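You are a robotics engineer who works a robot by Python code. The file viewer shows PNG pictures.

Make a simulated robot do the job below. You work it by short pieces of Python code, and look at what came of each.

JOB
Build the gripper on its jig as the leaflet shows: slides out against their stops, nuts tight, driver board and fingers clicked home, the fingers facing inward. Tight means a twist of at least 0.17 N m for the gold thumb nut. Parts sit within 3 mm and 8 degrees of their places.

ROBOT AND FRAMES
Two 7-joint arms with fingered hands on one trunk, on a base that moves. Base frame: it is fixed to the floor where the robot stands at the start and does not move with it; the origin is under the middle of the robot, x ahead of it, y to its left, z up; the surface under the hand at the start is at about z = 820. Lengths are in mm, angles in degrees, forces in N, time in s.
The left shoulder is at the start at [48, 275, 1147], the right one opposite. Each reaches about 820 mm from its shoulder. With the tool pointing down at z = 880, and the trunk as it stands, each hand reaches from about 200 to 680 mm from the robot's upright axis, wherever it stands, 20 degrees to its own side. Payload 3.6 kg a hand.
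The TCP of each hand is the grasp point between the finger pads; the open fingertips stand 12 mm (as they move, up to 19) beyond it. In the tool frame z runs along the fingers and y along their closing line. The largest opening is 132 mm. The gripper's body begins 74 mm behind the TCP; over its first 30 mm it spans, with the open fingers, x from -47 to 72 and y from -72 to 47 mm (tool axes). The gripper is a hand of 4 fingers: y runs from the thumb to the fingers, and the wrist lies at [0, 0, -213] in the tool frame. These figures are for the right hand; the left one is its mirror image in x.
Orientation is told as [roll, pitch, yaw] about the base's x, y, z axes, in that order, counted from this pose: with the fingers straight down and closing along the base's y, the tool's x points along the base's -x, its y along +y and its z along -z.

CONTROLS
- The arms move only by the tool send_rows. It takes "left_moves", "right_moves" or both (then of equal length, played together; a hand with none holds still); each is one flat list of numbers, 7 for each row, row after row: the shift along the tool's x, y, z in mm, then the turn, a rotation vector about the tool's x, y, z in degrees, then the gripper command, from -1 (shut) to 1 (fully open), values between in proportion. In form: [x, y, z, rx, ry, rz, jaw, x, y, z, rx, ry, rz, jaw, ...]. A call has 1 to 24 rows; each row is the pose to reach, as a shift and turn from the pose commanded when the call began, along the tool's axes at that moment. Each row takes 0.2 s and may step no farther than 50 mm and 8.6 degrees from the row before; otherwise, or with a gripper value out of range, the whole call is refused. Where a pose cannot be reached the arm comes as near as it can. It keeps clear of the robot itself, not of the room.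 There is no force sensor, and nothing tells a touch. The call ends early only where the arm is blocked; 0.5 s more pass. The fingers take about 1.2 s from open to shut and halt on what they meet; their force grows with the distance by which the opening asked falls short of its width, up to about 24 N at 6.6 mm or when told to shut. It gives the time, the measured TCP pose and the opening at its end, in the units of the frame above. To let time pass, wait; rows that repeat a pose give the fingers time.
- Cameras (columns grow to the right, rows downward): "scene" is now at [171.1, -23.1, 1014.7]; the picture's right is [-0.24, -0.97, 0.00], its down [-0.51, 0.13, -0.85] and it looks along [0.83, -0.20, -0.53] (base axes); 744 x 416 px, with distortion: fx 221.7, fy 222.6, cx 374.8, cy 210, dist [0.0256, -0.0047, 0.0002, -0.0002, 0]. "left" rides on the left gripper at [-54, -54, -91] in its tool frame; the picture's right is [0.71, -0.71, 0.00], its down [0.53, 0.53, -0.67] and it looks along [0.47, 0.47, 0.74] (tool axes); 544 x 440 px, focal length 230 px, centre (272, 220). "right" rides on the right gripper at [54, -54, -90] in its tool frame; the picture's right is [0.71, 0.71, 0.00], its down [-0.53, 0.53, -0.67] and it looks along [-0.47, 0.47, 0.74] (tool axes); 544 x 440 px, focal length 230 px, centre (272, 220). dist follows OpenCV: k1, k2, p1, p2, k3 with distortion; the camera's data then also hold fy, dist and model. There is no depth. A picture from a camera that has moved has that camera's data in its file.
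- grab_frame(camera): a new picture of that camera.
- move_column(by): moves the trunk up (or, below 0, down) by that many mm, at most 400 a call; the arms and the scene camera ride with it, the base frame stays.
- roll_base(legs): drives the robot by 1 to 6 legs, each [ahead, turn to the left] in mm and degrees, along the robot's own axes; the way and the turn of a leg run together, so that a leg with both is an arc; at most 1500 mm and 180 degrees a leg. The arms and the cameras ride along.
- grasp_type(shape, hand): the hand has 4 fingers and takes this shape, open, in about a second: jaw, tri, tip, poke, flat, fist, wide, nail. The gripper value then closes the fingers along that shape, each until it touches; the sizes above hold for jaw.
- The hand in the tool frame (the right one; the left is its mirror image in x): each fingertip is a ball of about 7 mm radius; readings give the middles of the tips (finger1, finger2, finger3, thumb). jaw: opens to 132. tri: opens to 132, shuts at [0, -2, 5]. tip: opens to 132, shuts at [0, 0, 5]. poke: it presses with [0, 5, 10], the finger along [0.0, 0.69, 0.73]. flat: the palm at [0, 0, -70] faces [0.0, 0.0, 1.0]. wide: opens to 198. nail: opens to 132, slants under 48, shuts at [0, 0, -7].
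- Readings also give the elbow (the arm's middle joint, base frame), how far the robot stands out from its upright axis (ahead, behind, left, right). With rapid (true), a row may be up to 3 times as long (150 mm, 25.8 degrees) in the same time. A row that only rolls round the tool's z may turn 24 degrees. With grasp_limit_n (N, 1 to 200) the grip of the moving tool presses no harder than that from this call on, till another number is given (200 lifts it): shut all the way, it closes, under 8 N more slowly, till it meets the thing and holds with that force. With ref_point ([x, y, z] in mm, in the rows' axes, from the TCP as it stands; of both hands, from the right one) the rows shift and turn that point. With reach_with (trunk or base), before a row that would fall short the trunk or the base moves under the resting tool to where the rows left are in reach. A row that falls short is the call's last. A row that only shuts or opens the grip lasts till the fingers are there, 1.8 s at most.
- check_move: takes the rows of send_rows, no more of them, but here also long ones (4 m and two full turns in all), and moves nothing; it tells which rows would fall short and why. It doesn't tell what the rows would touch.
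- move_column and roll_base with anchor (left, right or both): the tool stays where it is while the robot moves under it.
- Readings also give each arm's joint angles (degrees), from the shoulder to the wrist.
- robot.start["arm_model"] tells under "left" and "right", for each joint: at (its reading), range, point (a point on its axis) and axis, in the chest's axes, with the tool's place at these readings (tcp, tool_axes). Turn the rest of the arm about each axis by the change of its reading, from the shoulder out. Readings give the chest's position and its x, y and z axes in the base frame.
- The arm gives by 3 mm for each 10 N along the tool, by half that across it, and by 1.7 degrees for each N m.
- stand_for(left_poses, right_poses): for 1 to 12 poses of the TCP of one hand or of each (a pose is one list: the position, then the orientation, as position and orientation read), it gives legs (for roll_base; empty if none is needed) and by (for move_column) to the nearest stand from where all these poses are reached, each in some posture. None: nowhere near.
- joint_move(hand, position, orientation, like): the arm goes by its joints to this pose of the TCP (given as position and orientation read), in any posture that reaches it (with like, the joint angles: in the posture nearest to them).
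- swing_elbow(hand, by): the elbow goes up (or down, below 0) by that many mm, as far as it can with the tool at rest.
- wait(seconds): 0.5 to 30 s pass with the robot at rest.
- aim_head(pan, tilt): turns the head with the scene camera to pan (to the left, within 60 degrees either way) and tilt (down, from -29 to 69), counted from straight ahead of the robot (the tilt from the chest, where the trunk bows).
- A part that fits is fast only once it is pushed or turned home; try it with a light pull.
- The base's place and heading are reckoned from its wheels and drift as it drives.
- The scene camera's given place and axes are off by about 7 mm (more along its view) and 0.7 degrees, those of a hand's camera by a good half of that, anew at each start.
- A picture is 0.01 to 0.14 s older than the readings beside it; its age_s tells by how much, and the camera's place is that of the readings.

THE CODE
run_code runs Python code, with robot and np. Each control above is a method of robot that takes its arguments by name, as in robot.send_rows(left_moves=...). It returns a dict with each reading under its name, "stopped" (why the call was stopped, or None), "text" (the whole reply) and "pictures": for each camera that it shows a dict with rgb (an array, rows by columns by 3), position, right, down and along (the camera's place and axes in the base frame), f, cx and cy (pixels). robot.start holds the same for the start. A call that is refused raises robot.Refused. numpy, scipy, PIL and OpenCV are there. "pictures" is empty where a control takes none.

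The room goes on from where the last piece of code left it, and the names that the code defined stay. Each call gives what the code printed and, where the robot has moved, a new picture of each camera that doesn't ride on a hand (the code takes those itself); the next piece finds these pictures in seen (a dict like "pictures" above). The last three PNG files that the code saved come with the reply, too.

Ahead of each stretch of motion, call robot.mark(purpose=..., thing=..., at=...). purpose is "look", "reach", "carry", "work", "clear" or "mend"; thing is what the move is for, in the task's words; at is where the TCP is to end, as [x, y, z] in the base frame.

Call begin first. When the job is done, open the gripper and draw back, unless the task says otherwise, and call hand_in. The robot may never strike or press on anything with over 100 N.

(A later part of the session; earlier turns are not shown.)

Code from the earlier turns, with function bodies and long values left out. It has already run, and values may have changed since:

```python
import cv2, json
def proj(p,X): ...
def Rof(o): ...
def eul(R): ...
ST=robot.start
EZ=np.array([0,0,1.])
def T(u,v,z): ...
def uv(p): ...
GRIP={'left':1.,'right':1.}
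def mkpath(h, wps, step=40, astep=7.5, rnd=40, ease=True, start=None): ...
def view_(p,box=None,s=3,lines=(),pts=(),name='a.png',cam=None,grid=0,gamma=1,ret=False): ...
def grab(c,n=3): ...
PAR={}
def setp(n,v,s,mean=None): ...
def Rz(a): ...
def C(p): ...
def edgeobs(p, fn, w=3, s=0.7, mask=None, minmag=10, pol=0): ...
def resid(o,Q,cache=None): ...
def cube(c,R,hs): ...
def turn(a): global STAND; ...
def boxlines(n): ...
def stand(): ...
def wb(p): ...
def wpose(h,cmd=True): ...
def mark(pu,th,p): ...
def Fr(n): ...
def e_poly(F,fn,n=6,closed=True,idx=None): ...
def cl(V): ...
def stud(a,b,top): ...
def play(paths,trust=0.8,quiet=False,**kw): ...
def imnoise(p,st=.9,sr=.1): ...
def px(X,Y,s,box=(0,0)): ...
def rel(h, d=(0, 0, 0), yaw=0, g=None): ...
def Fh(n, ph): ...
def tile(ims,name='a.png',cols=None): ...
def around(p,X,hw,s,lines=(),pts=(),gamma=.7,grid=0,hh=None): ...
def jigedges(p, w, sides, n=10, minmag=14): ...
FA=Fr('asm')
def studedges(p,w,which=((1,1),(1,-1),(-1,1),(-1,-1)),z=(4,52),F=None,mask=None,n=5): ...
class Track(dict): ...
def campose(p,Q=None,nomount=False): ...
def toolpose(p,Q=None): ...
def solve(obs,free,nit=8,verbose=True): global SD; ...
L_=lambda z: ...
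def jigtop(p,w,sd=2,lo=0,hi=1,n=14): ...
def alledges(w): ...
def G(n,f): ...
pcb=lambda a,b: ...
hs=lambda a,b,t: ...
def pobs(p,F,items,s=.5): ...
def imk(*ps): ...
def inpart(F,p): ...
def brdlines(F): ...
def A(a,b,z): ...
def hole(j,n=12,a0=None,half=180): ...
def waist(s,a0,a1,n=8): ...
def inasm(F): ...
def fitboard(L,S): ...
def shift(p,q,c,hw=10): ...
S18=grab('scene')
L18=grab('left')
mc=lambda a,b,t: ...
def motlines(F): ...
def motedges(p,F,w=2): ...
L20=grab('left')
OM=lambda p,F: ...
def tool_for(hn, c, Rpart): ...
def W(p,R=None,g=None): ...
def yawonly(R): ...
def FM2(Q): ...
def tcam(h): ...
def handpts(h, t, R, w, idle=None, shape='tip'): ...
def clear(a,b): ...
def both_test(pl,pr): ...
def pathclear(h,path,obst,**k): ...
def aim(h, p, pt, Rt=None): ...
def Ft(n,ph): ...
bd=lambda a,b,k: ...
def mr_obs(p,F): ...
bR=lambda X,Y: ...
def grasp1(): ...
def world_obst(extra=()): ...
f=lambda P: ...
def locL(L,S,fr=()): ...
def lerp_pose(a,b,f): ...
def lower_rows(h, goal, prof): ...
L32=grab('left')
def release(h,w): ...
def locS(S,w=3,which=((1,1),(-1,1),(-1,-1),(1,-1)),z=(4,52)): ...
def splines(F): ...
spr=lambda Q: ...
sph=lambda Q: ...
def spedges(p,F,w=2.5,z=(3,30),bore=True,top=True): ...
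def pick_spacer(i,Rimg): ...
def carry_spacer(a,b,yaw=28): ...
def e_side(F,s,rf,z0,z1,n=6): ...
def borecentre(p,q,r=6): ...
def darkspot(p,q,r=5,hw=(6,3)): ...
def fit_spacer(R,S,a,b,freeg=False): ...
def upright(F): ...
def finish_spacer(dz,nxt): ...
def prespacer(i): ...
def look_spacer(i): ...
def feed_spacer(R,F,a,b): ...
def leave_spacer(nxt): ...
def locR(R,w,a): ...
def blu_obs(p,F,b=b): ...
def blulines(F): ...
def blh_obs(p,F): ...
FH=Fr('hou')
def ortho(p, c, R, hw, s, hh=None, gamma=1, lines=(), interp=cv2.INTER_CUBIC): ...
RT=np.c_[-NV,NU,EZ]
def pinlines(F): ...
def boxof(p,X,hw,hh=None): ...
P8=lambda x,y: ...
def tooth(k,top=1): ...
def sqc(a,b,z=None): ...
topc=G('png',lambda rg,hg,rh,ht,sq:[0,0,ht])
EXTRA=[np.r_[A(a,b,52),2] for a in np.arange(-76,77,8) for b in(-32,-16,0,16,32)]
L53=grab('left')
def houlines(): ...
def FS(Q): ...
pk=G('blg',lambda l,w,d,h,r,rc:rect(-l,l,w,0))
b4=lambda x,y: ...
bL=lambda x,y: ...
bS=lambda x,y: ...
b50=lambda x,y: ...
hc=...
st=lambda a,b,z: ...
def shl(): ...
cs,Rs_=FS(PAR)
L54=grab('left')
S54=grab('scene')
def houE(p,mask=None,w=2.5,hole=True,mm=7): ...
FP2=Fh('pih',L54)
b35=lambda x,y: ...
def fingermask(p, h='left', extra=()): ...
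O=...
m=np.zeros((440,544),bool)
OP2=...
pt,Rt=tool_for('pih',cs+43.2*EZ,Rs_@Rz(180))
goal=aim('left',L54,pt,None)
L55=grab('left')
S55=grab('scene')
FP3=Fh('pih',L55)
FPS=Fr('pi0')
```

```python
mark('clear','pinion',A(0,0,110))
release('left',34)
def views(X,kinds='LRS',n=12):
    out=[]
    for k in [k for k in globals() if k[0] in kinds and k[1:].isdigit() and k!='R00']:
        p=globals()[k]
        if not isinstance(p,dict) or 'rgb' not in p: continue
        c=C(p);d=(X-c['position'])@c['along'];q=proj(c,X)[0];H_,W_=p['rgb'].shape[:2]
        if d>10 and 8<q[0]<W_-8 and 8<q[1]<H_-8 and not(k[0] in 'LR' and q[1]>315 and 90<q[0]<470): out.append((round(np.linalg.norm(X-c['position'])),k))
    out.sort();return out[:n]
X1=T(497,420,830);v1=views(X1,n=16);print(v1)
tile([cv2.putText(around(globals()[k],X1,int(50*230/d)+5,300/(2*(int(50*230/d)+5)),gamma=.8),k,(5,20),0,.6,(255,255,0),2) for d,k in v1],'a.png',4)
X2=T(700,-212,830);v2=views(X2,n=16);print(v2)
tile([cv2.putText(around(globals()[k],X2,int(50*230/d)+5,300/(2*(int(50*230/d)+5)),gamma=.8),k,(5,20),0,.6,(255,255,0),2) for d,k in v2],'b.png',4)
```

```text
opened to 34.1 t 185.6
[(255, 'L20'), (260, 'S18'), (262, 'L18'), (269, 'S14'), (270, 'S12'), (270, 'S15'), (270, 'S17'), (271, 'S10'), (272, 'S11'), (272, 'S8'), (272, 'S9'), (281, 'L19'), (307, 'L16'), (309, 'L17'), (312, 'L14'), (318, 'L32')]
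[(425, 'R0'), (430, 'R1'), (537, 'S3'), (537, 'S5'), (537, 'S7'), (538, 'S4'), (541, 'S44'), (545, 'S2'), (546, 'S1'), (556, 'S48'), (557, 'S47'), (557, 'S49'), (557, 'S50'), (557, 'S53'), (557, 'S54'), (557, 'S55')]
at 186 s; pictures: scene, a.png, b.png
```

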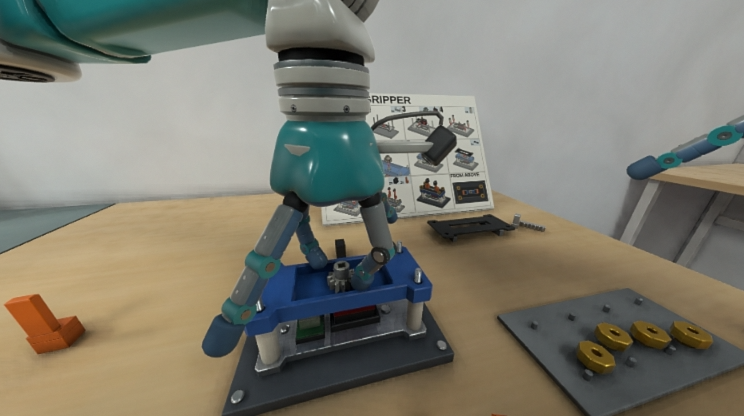

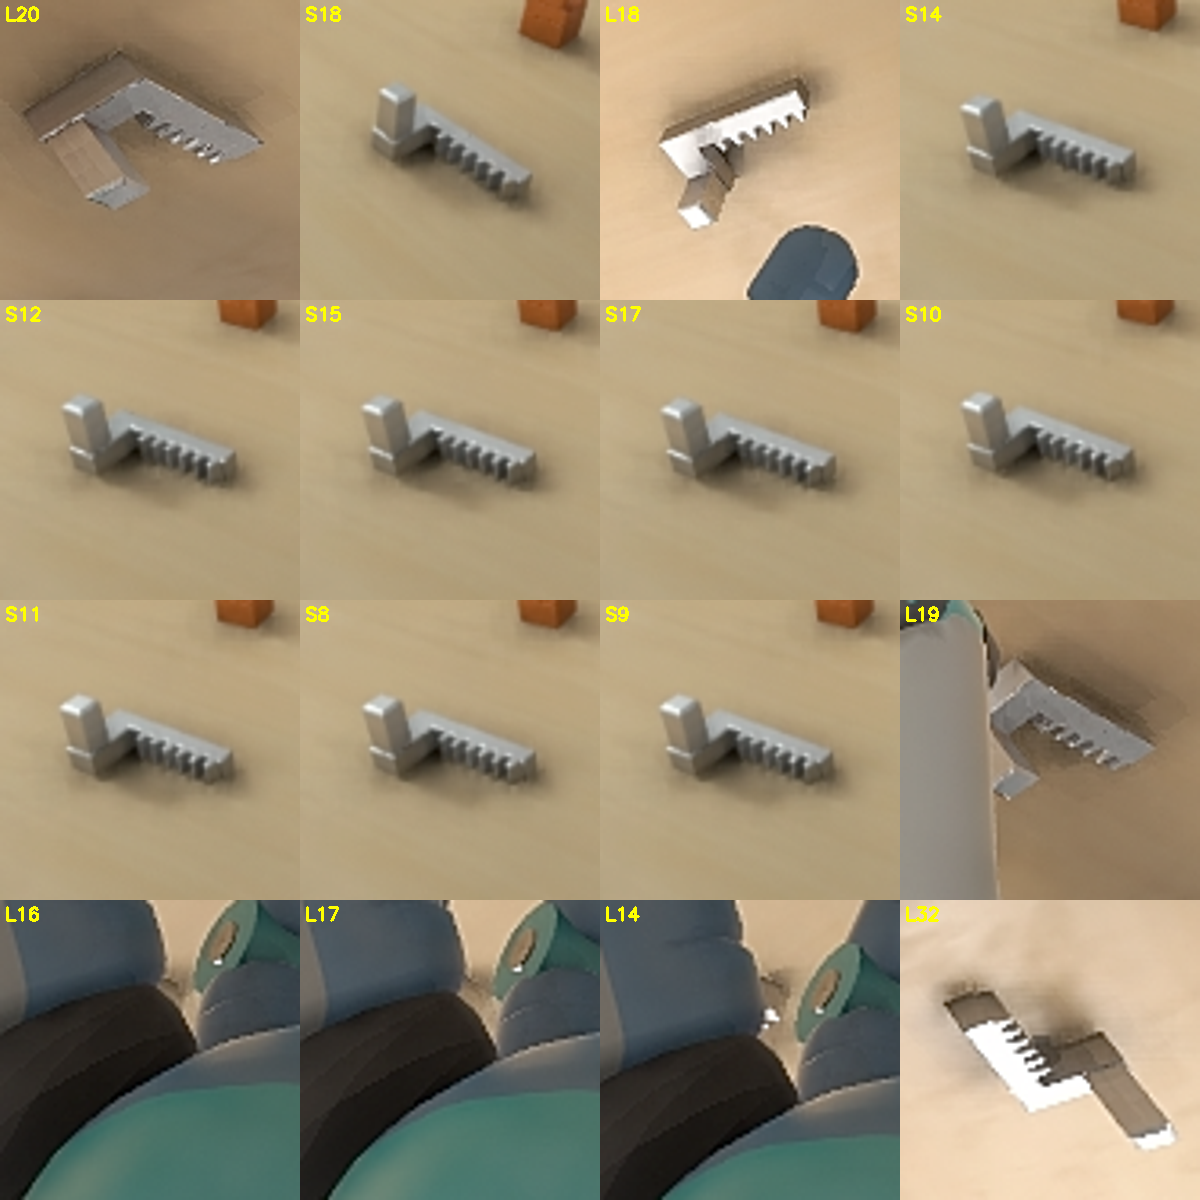

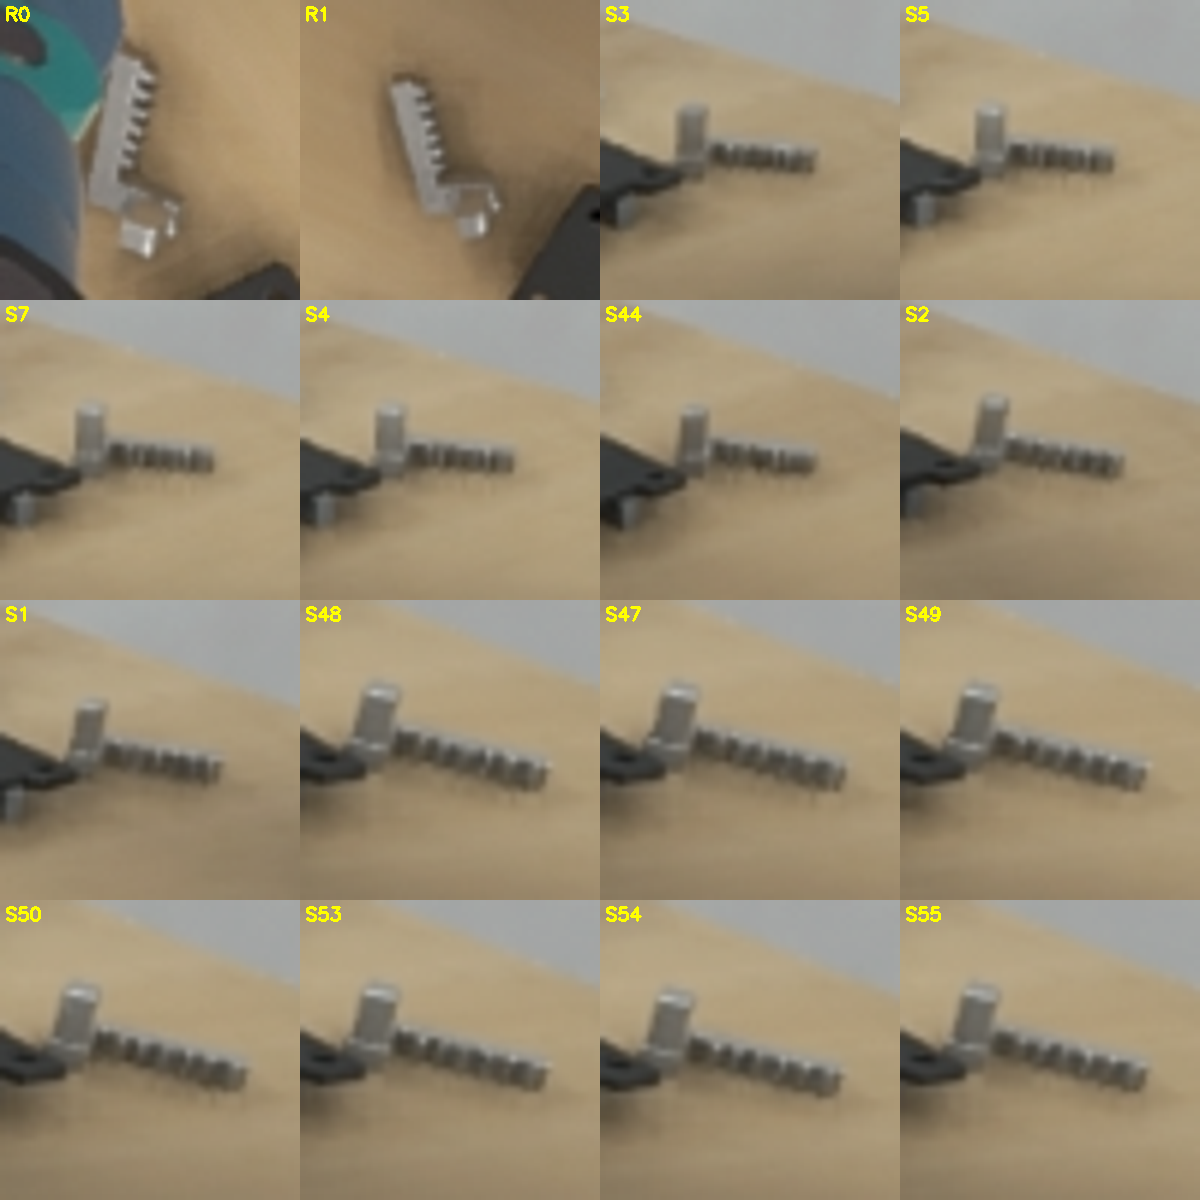

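```python
ims=[];BX={}
for k,hw,s in(('L20',48,7),('L18',42,8),('L32',42,8),('S18',42,8)):
    p=globals()[k];BX[k]=(boxof(p,X1,hw),s);ims.append(around(p,X1,hw,s,gamma=.8 if k!='L18' and k!='L32' else 1.3))
tile(ims,'a.png',2);print(BX)
```

```text
{'L20': ((np.float64(431.0), np.float64(218.0)), 7), 'L18': ((np.float64(175.0), np.float64(150.0)), 8), 'L32': ((np.float64(431.0), np.float64(246.0)), 8), 'S18': ((np.float64(376.0), np.float64(185.0)), 8)}
at 186 s; pictures: a.png
```

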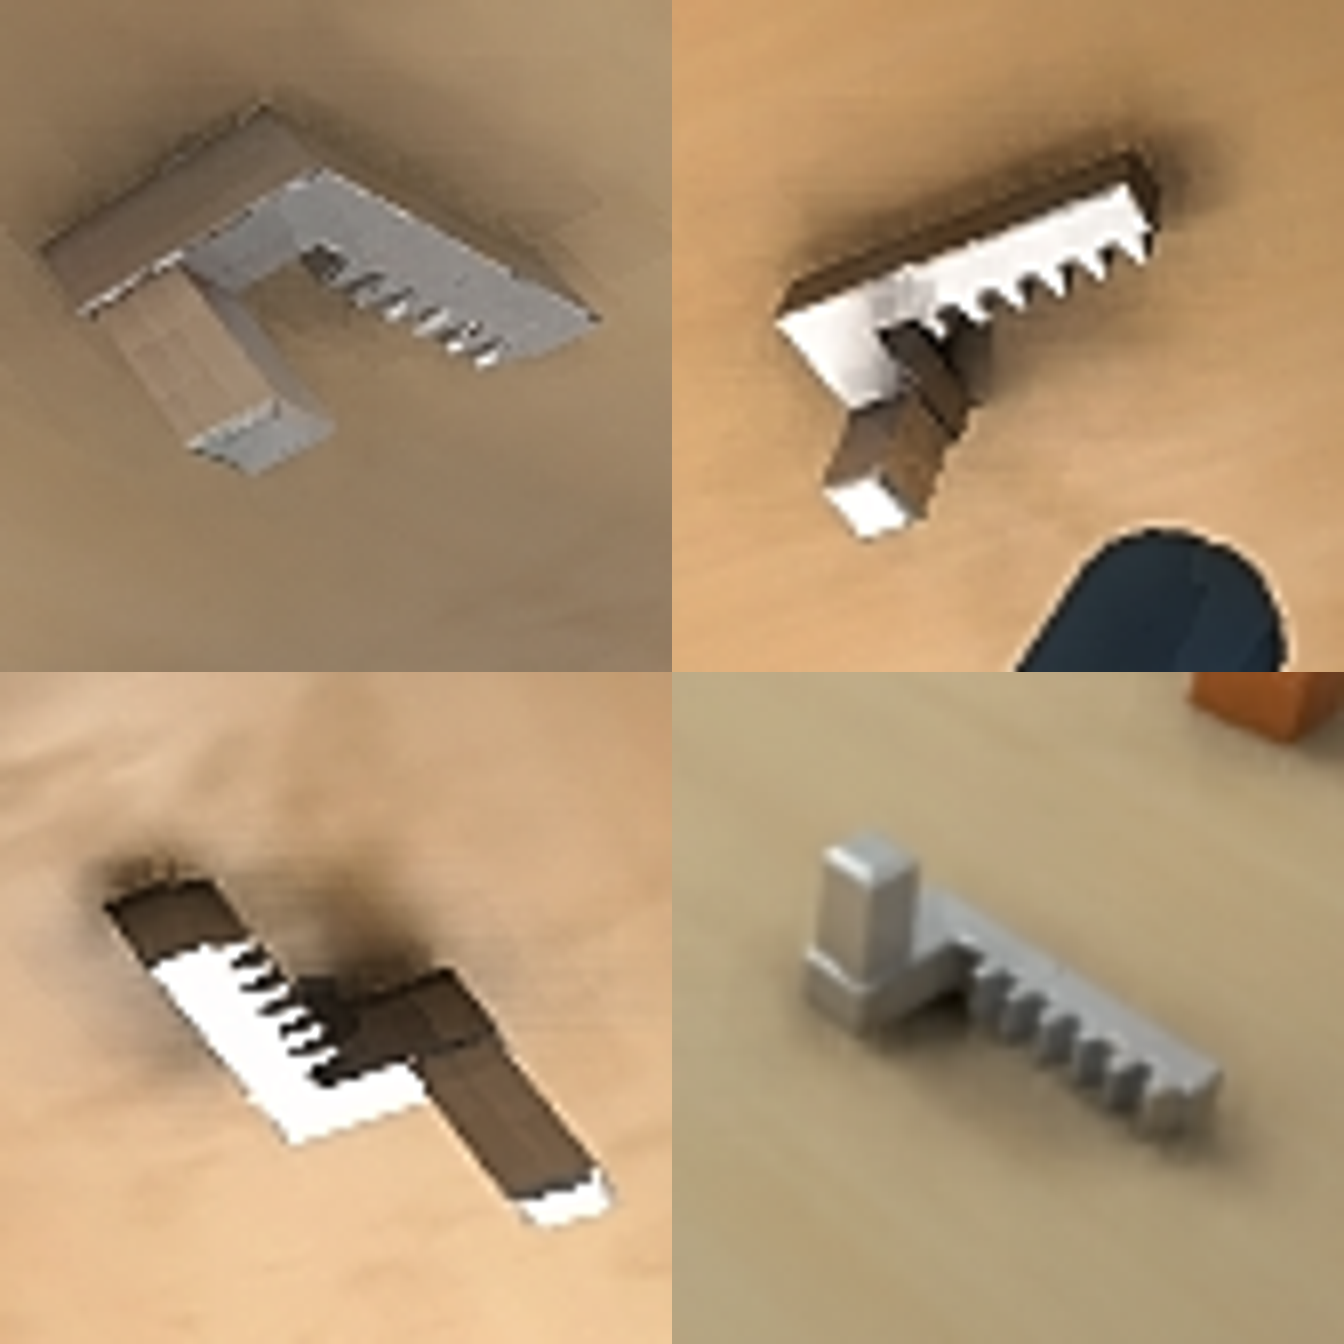

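```python
# rkg: post half, post top, base height, arm outer, arm inner, arm near end, bar back, root, tip, bar end, first tooth, pitch
setp('rkg',[4,28,9,5,5,5,22,14.5,10,45,12,6.283],[1,3,1,2,2,2,2,2,2,4,3,.05])
setp('rk1',np.r_[T(490,440,820.3),-110],[10,10,.3,10]);FK1=Fr('rk1')
KN=['p','H','h','a0','a1','ay','yb','yr','yt','xe','t0','pi']
def K(s): 
    code=compile(s,'k','eval');return lambda Q:eval(code,dict(zip(KN,Q['rkg'])))
def kobs(k,F,items,off=(0,0),s=.6,box=None):
    b,sc=box or BX[k];return pobs(globals()[k],F,[(K(e),px(x-off[0],y-off[1],sc,b)) for e,x,y in items],s)
OK=kobs('L20',FK1,[('-a0,-ay,0',42,255),('-a0,yb,0',268,100),('-a0,yb,h',325,168),('-a0,-ay,h',82,320),('xe,yb,h',602,320),('-p,-p,H',190,452),('-p,p,H',280,400),('p,p,H',335,430),('p,-p,H',252,475)])
OK+=kobs('L18',FK1,[('-a0,yb,h',777,322),('-a0,yb,0',797,283),('xe,yb,h',1125,183),('xe,yb,0',1133,150),('a1,yr,h',876,330),('-p,p,H',822,490),('p,p,H',876,470),('p,-p,H',920,520),('-p,-p,H',866,542)]+[('t0+%d*pi,yt,h'%i,x,y) for i,(x,y) in enumerate([(940,337),(980,322),(1020,308),(1061,295),(1101,281),(1141,265)])],(672,0))
OK+=kobs('L32',FK1,[('xe,yb,0',107,905),('xe,yb,h',150,968),('-a0,yb,h',294,1145),('a1,-ay,0',450,968),('a1,-ay,h',495,1030),('p,p,H',515,1200),('p,-p,H',598,1168),('-p,-p,H',615,1203),('-p,p,H',540,1230)],(0,672))
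OK+=kobs('S18',FK1,[('0,0,H',870,855),('a1,-ay,0',860,1035),('-a0,-ay,0',807,1003),('xe,yb,h',1222,1070)],(672,672))
for p in(L18,L20,L32,S18): imnoise(p)
solve(OK,['rk1','rkg']+imk(L18,L20,L32,S18),nit=14)
print(dict(zip(KN,PAR['rkg'].round(2))),uv(PAR['rk1'][:3]));print([np.round(resid(x,PAR),1).tolist() for x in OK])
def rkoutline(Q=None):
    p,H,h,a0,a1,ay,yb,yr,yt,xe,t0,pi=(Q or PAR)['rkg'];V=[(-a0,-ay),(a1,-ay),(a1,yr)]
    for i in range(6): x=t0+i*pi;V+=[(x-1.8,yr),(x-.6,yt),(x+.6,yt),(x+1.8,yr)]
    return np.array(V+[(xe,yr),(xe,yb),(-a0,yb)])
def rklines(F,col=(0,255,0),bottom=True):
    p,H,h=PAR['rkg'][:3];c,R=F(PAR);V=cl(rkoutline());a0,a1,ay,yb,yr,yt,xe=PAR['rkg'][3:10]
    L=[c+np.c_[V,np.full(len(V),h)]@R.T]+cube(c+R@[0,0,(H+h)/2],R,[p,p,(H-h)/2])
    if bottom: L+=[c+np.array([[a1,yr,0],[a1,-ay,0],[-a0,-ay,0],[-a0,yb,0],[xe,yb,0],[xe,yr,0]])@R.T]
    return [(l,col) for l in L]
tile([around(globals()[k],X1,hw,s,gamma=.8,lines=rklines(FK1)) for k,hw,s in(('L20',48,7),('L18',42,8),('L32',42,8),('S18',42,8))],'a.png',2)
```

```text
rk1 [ 611.8   248.47  820.17 -109.59] +- [0.63 0.71 0.28 0.34]
rkg [ 4.69 27.63  9.09  5.52  5.95  5.83 21.81 15.06 10.45 48.77 13.49  6.28] +- [0.14 0.31 0.32 0.41 0.56 0.31 0.27 0.71 0.45 0.45 0.46 0.05]
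{'p': np.float64(4.69), 'H': np.float64(27.63), 'h': np.float64(9.09), 'a0': np.float64(5.52), 'a1': np.float64(5.95), 'ay': np.float64(5.83), 'yb': np.float64(21.81), 'yr': np.float64(15.06), 'yt': np.float64(10.45), 'xe': np.float64(48.77), 't0': np.float64(13.49), 'pi': np.float64(6.28)} [489.93 442.73 820.17]
[[-0.0, -0.4], [0.0, 1.4], [-0.3, 0.4], [0.3, -0.9], [-0.0, 0.3], [0.6, -0.3], [0.1, 0.7], [-0.0, -0.0], [-0.6, -0.3], [0.1, -0.4], [-0.2, -0.0], [-0.1, 0.2], [0.1, -0.0], [0.0, 0.0], [0.0, 0.3], [0.6, 0.2], [-0.0, 0.1], [-0.4, -0.2], [0.2, 0.2], [0.0, 0.2], [-0.0, 0.1], [-0.2, -0.1], [-0.1, -0.2], [0.0, -0.1], [-0.0, 0.4], [-0.4, 0.0], [-0.4, -0.3], [0.1, 0.1], [0.6, -0.0], [-0.5, -0.2], [0.4, 0.5], [0.7, -0.1], [-1.1, -0.3], [0.3, -0.1], [-0.1, 0.4], [-0.1, -0.4], [0.2, -0.6]]
at 186 s; pictures: a.png
```

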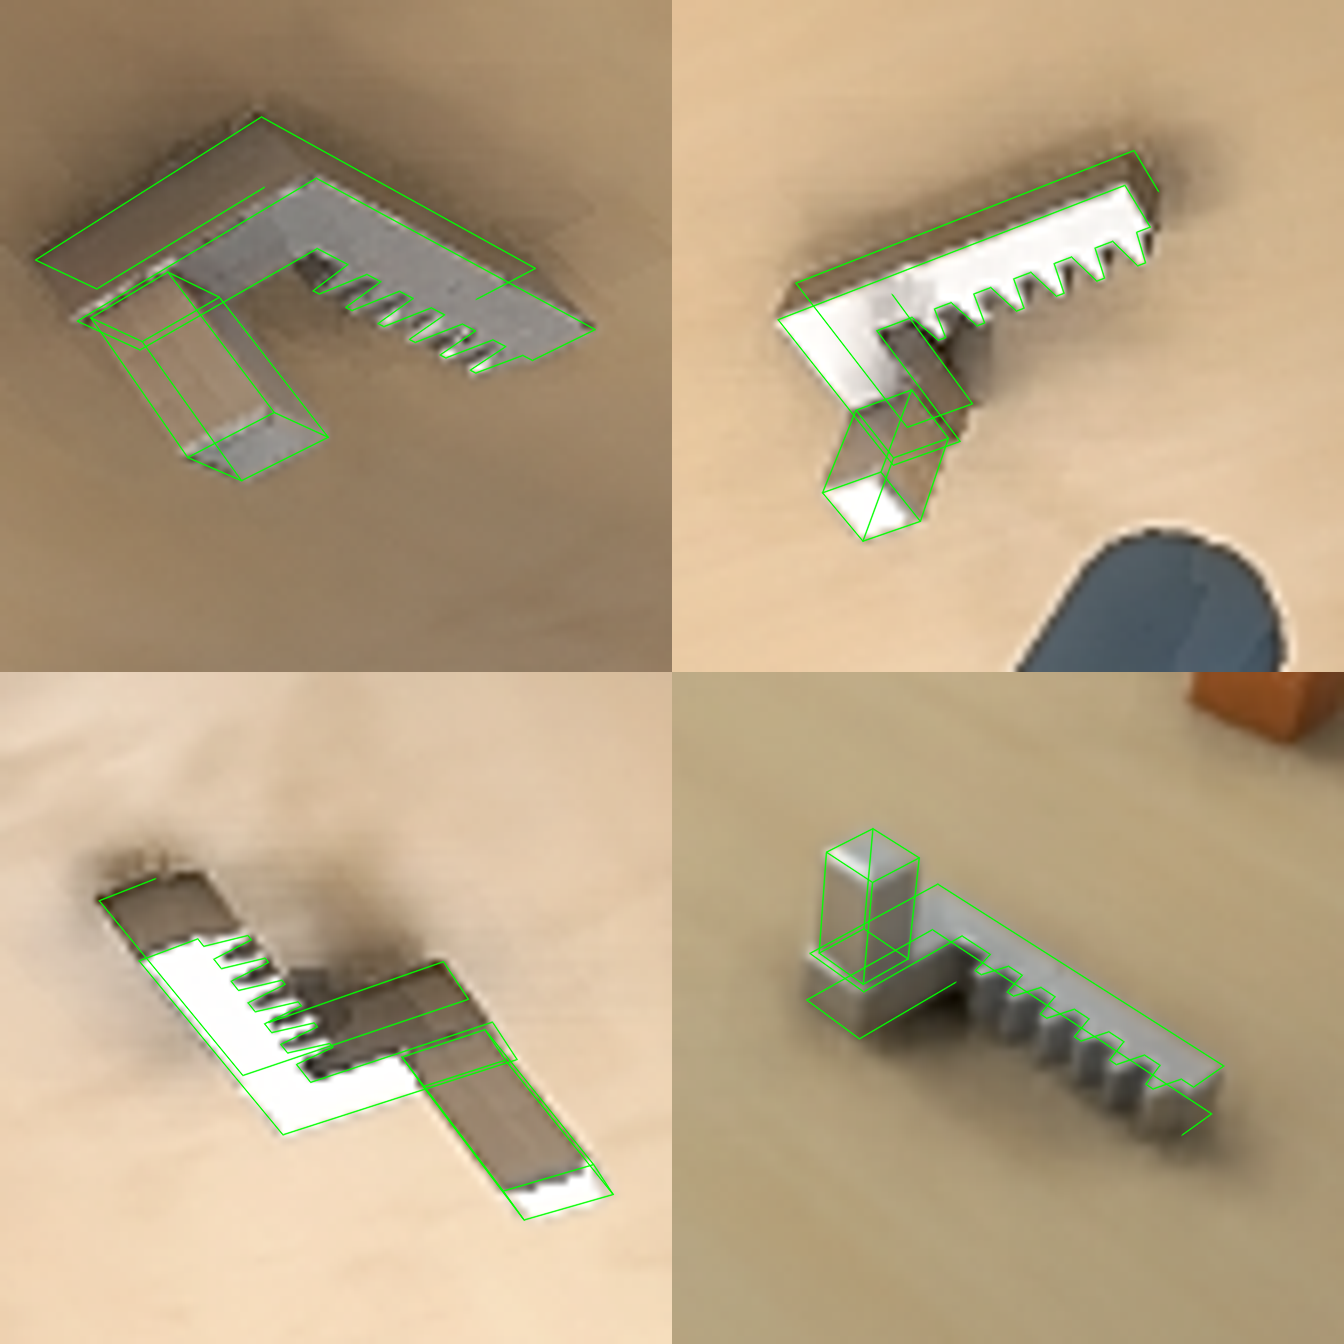

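```python
setp('rkg',[5,28,9,6,6,6,21.9,15,10.4,48.8,13.5,6.283],[.3,.4,.3,.3,.3,.3,.3,.5,.4,.5,.5,.01])
setp('rk2',np.r_[T(690,-195,820.3),-110],[15,15,.3,10]);FK2=Fr('rk2')
for k,d in v2:
    pass
for d,k in v2:
    hw=int(50*230/d)+5;BX[k]=(boxof(globals()[k],X2,hw),300/(2*hw))
O2=kobs('R0',FK2,[('0,0,H',138,238),('xe,yb,h',112,60),('-a0,yb,h',90,205)])+kobs('R1',FK2,[('0,0,H',473,227),('xe,yb,h',391,84),('-a0,yb,h',424,214)],(300,0))+kobs('S50',FK2,[('0,0,H',80,990),('xe,yr,0',240,1092)],(0,900),1)+kobs('S3',FK2,[('0,0,H',693,108)],(600,0))
solve(O2,['rk2'],nit=14);print(uv(PAR['rk2'][:3]),[np.round(resid(x,PAR),1).tolist() for x in O2])
path=mkpath('left',[rel('left',(0,0,18)),(wb(A(0,0,112)),stand()[0].T@Rof([0,0,-62]),GRIP['left'])],step=22,rnd=10)
print(len(path),pathclear('left',path,world_obst(EXTRA),idle=((96,-9),)))
play({'left':path})
L56=grab('left');imnoise(L56)
mark('reach','slide (rack)',T(547,289,951))
turn(20)
S57=grab('scene');L57=grab('left');R57=grab('right')
for p in(S57,L57,R57): imnoise(p)
view_(S57,None,2,cam=C(S57),lines=houlines()+boxlines('jig')+boxlines('tray')+rklines(FK1)+rklines(FK2),name='a.png',gamma=.8)
tile([around(L56,A(0,0,55),70,5,gamma=.8),around(L56,A(0,0,55),70,5,gamma=.8,lines=houlines()+pinlines(FPS))],'b.png')
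```

```text
rk2 [ 605.48 -427.14  820.16 -163.  ] +- [0.65 0.44 0.29 0.91]
[ 715.06 -194.29  820.16] [[0.2, 0.8], [0.3, -1.2], [0.1, -0.1], [-0.1, 0.7], [-0.5, 1.5], [0.9, 1.1], [1.3, -0.2], [0.7, -0.6], [0.8, -0.3]]
4 [ 7.5 22.8 38.1 45. ]
left t 186.8 uvz [552.8 184.7 950.9] eul [  0.3   0.1 -62.2] err(uvz) cam [ 0.7  0.3 -0.3] read [-0.6 -1.  -1.9] [ 0.2 -0.2 -0.2] w 32.9 q [ 82  39 -65 120 -90  96 -10]
[274.3, 146.1, -24.5] 188.9
at 189 s; pictures: scene, a.png, b.png
```

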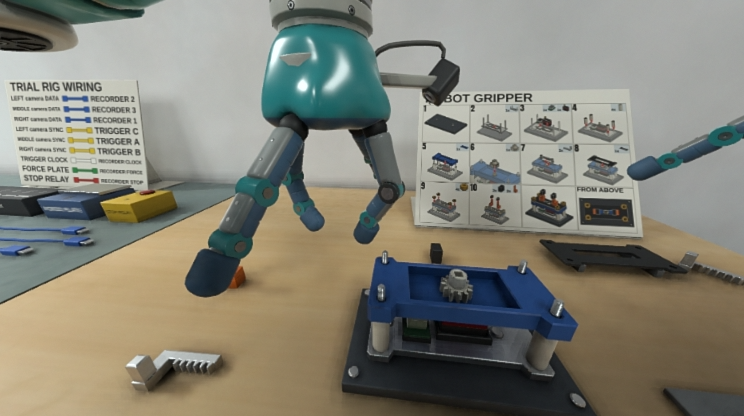

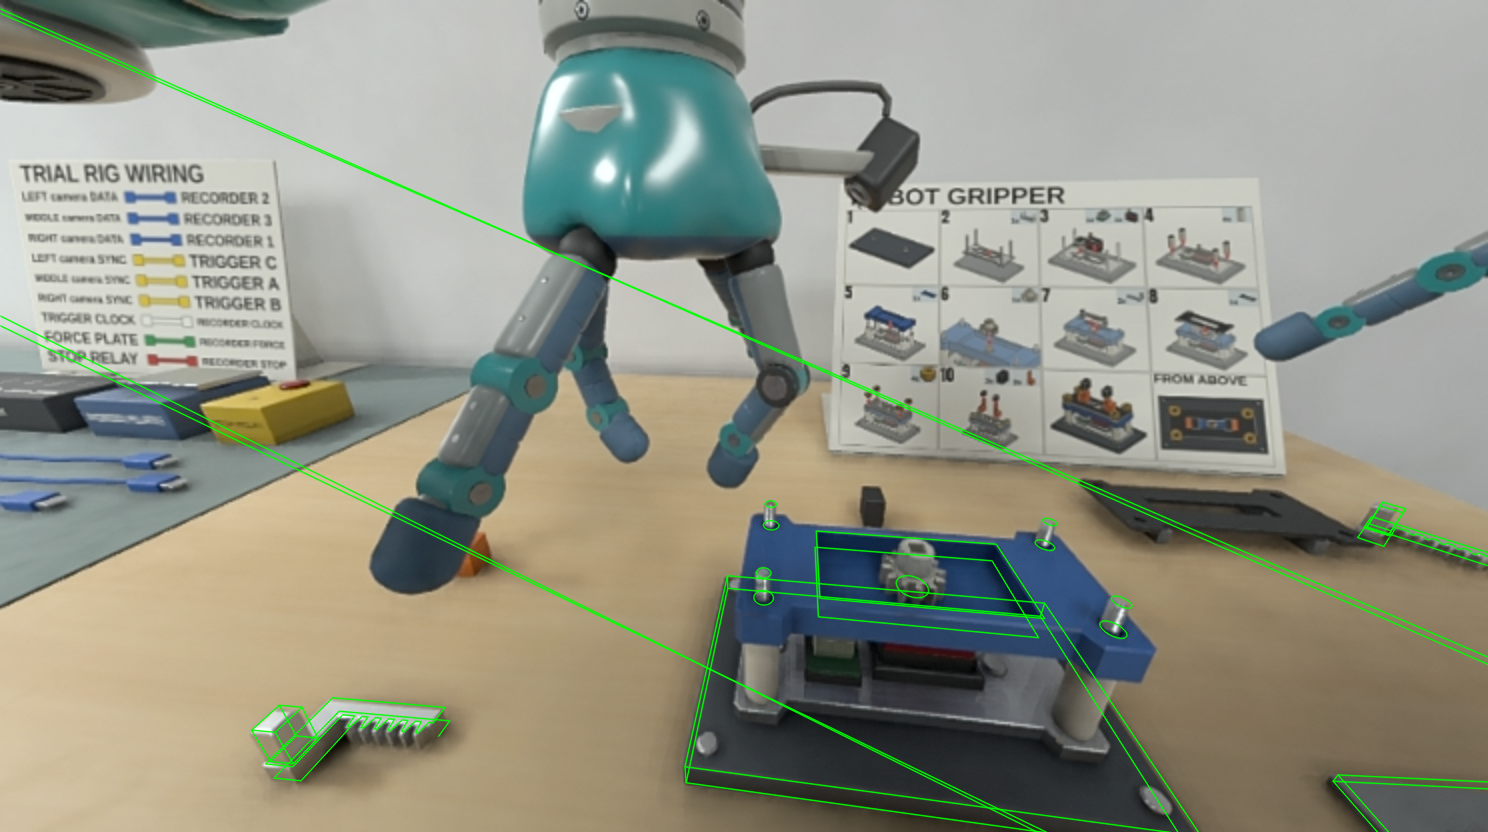

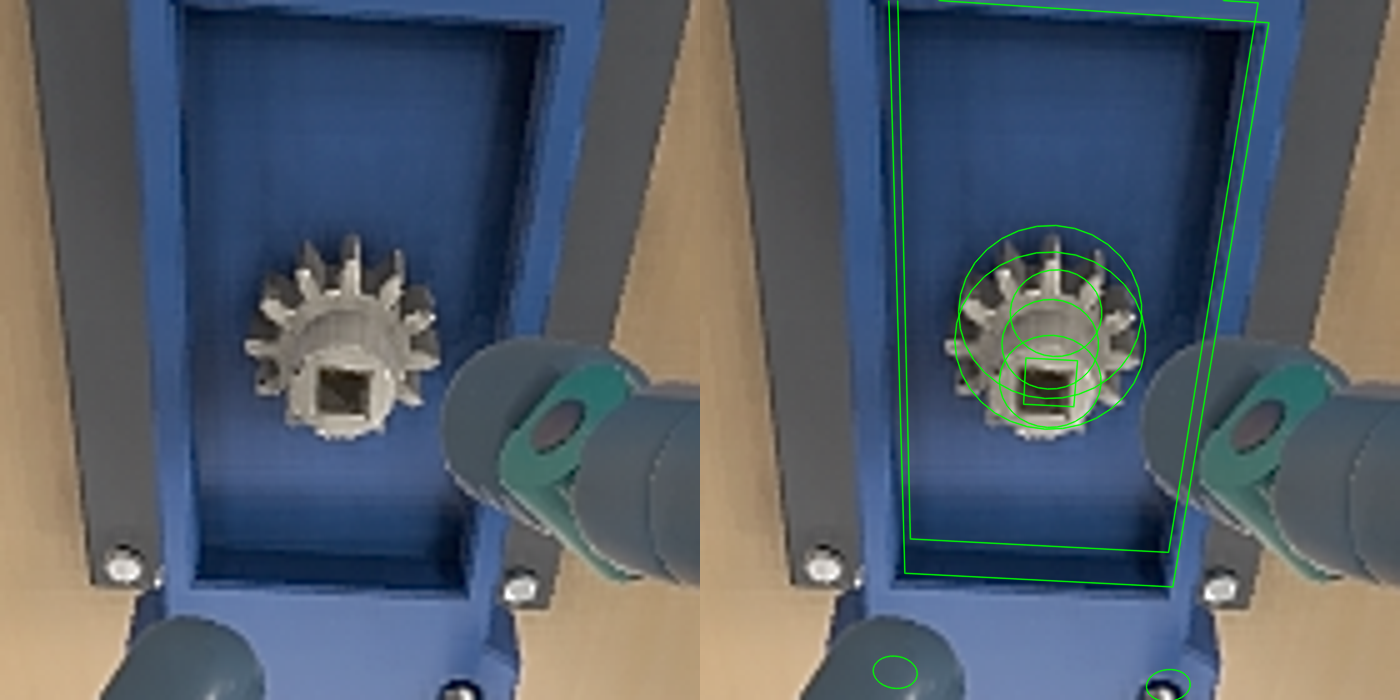

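```python
for it in range(3):
    E=houE(S57,hole=False,w=2.5)+studedges(S57,2,z=(56,64),n=3)+jigedges(S57,2.5,[(1,.3,1),(2,0,.45)])
    E+=[edgeobs(S57,e_poly(FK1,K('[[-a0,yb,h],[xe,yb,h]]'),8,False),2.5),edgeobs(S57,e_poly(FK1,K('[[-a0,yb,h],[-a0,p,h]]'),5,False),2.5)]
    solve(E,['stand5']+imk(S57),verbose=it==2)
print(PAR['stand3'],PAR[imk(S57)[0]])
bx=boxof(L56,A(0,0,55),70);P5=lambda x,y:px(x,y,5,bx)
setp('pi0',np.r_[cs+44*EZ,250],[.5,.5,.5,6])
O56=pobs(L56,FH,[(G('blg',lambda l,w,d,h,r,rc:[l,-w,0]),P5(190,587)),(G('blg',lambda l,w,d,h,r,rc:[l,w,0]),P5(469,599)),(G('blg',lambda l,w,d,h,r,rc:[-l,w,0]),P5(563,27))],.7)
O56+=pobs(L56,FPS,[(tooth(3),P5(246,346)),(tooth(-3),P5(441,357)),(tooth(0,0),P5(352,235)),(tooth(2),P5(265,304)),(tooth(-2),P5(434,314)),(tooth(1),P5(302,270)),(tooth(-4),P5(420,398)),(sqc(1,1),P5(319,365)),(sqc(1,-1),P5(371,369)),(sqc(-1,-1),P5(367,417)),(sqc(-1,1),P5(316,413))],.5)
solve(O56,['pi0']+imk(L56),verbose=False)
m=np.zeros((440,544),bool);m[int(bx[1]+66):int(bx[1]+118),int(bx[0]+86):]=True
E=houE(L56,m,2,False);solve(O56+E,['pi0']+imk(L56));print(inasm(FPS),[np.round(resid(x,PAR),1).tolist() for x in O56])
tile([around(S57,X1,45,7,lines=rklines(FK1)),around(S57,T(720,-205,830),45,7,lines=rklines(FK2))],'a.png')
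view_(R57,None,2,cam=C(R57),lines=rklines(FK2),name='b.png');view_(L57,None,2,cam=C(L57),lines=rklines(FK1),name='c.png')
for h in('left','right'): print(h,uv(wpose(h)[0]).round(),eul(wpose(h)[1]).round(1),ST[h+'_joint angles'])
```

```text
stand5 [-0.76 -0.06 -0.23] +- [0.91 0.93 0.12]
[-0.91 -1.66  0.05] [-0.02 -0.01  0.06 -0.1  -0.03 -0.01]
pi0 [581.72 -15.37 883.08 248.98] +- [0.17 0.25 0.44 0.64]
(array([ 0.11,  0.23, 43.92]), array([  0.  ,   0.  , 178.93])) [[1.1, -0.9], [-0.6, -0.6], [-0.4, 0.2], [0.3, 0.1], [-0.3, 0.6], [-0.1, -0.5], [-0.6, -0.5], [-0.2, -0.0], [-0.4, -0.2], [0.2, 0.8], [0.1, 0.2], [0.2, 0.1], [0.0, -0.2], [0.1, -0.1]]
left [553. 291. 949.] [ -0.3   0.  -42. ] [81.8, 38.9, -64.6, 120.5, -89.7, 96.0, -10.2]
right [545. -49. 974.] [ 0.1  0.2 24.3] [74.8, 71.9, -59.1, 127.8, -82.1, 92.9, 113.6]
at 189 s; pictures: a.png, b.png, c.png
```

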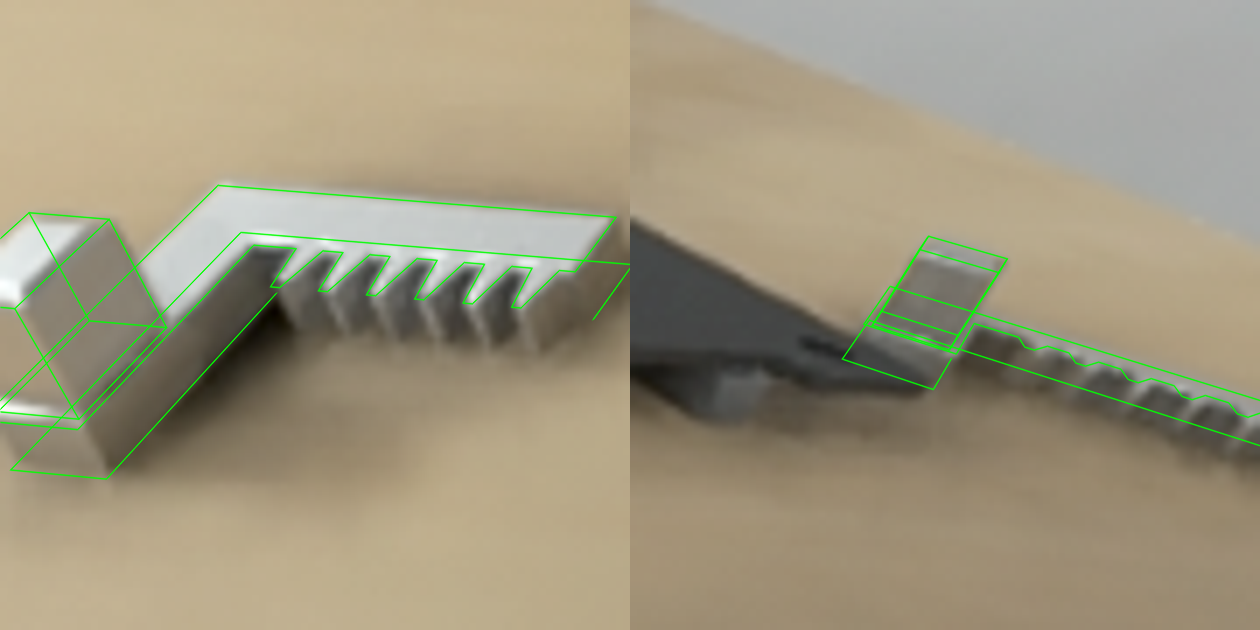

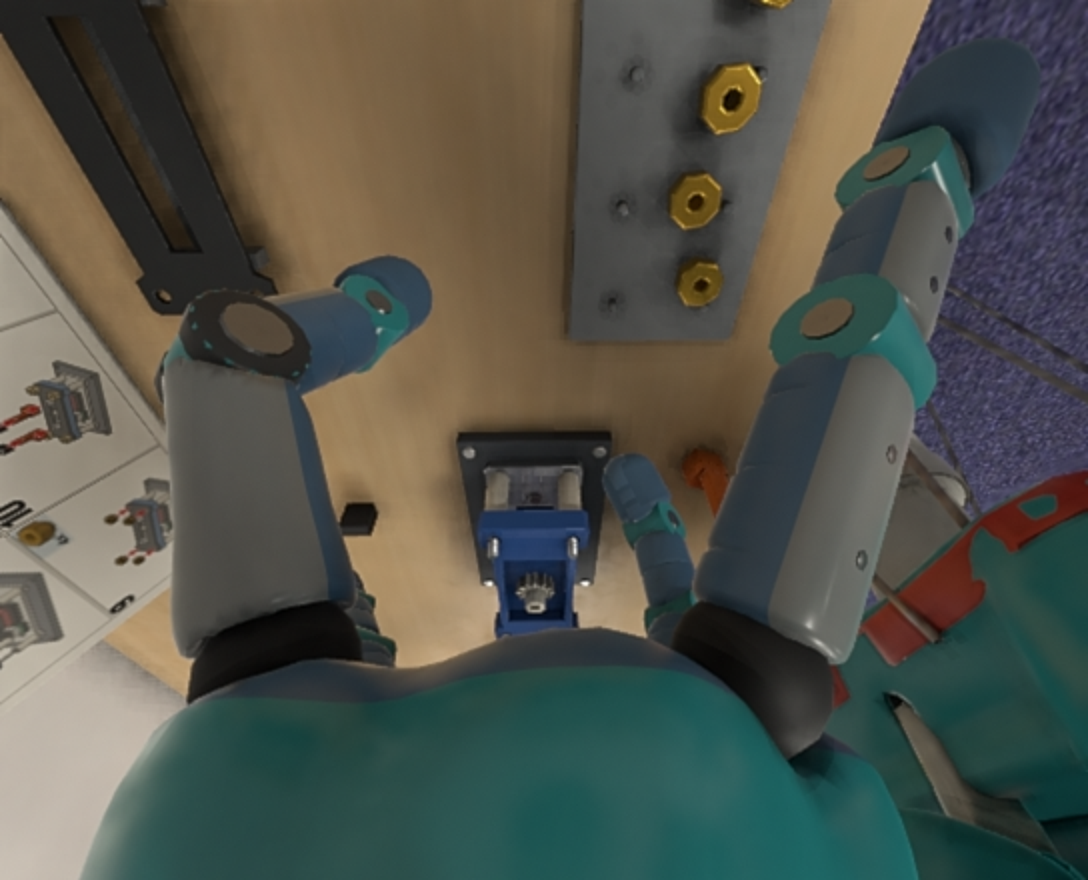

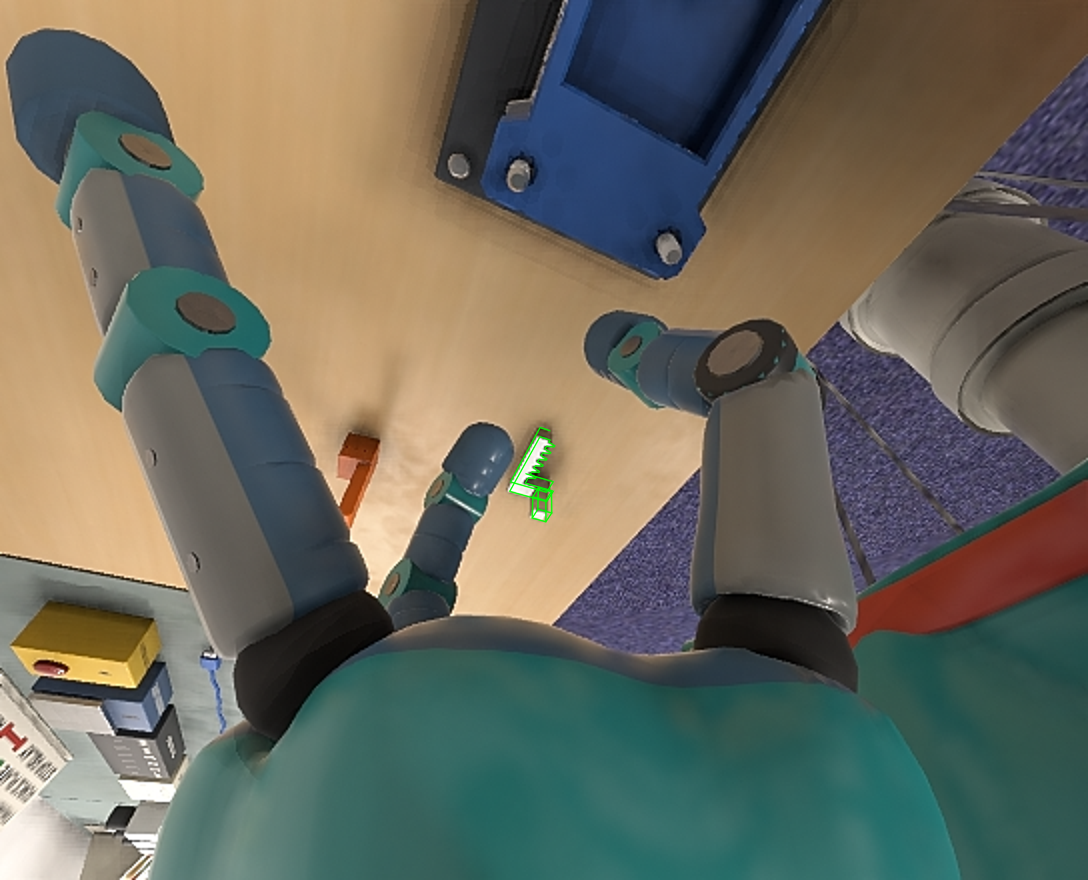

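```python
print('scene cam',uv(C(S57)['position']),{k:v for k,v in ST.items() if 'stand' in k or 'out' in k or 'chest' in k})
Xc=T(690,-85,832);print(views(Xc,'R',12))
ims=[cv2.putText(ortho(globals()[k],Xc,RT,110,3,hh=70,gamma=.6),k,(5,20),0,.6,(255,255,0),2) for k in('R57','R0','R1','R2','R47','S57')]
tile(ims,'a.png',2)
Xf=T(615,465,850);vf=views(Xf,n=16);print(vf)
tile([cv2.putText(around(globals()[k],Xf,int(55*230/d)+5,300/(2*(int(55*230/d)+5)),gamma=.8),k,(5,20),0,.6,(255,255,0),2) for d,k in vf],'b.png',4)
Xg=T(429,120,850);vg=views(Xg,n=16);print(vg)
tile([cv2.putText(around(globals()[k],Xg,int(55*230/d)+5,300/(2*(int(55*230/d)+5)),gamma=.8),k,(5,20),0,.6,(255,255,0),2) for d,k in vg],'c.png',4)
```

```text
scene cam [ 385.3   242.67 1028.95] {'stands out': [443.0, 260.0, 432.0, 581.0], 'chest position': [283.3, 143.4, 1129.4], 'chest axes': [[0.91, -0.413, -0.0368], [0.4132, 0.9106, 0.0], [0.0335, -0.0152, 0.9993]]}
[(261, 'R39'), (282, 'R43'), (282, 'R57'), (284, 'R41'), (299, 'R18'), (299, 'R23'), (391, 'R47'), (429, 'R11'), (429, 'R4'), (451, 'R0'), (452, 'R1')]
[(226, 'L23'), (246, 'L18'), (315, 'L57'), (321, 'L15'), (321, 'L16'), (322, 'L17'), (326, 'L14'), (337, 'R29'), (337, 'R36'), (350, 'R35'), (355, 'S18'), (359, 'R38'), (361, 'S12'), (361, 'S14'), (362, 'S10'), (362, 'S15')]
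[(177, 'S3'), (178, 'S2'), (179, 'S1'), (179, 'S4'), (179, 'S5'), (179, 'S7'), (192, 'L55'), (202, 'L54'), (211, 'L15'), (212, 'L16'), (213, 'L17'), (216, 'L14'), (219, 'L53'), (230, 'R42'), (232, 'L56'), (237, 'L9')]
at 189 s; pictures: a.png, b.png, c.png
```

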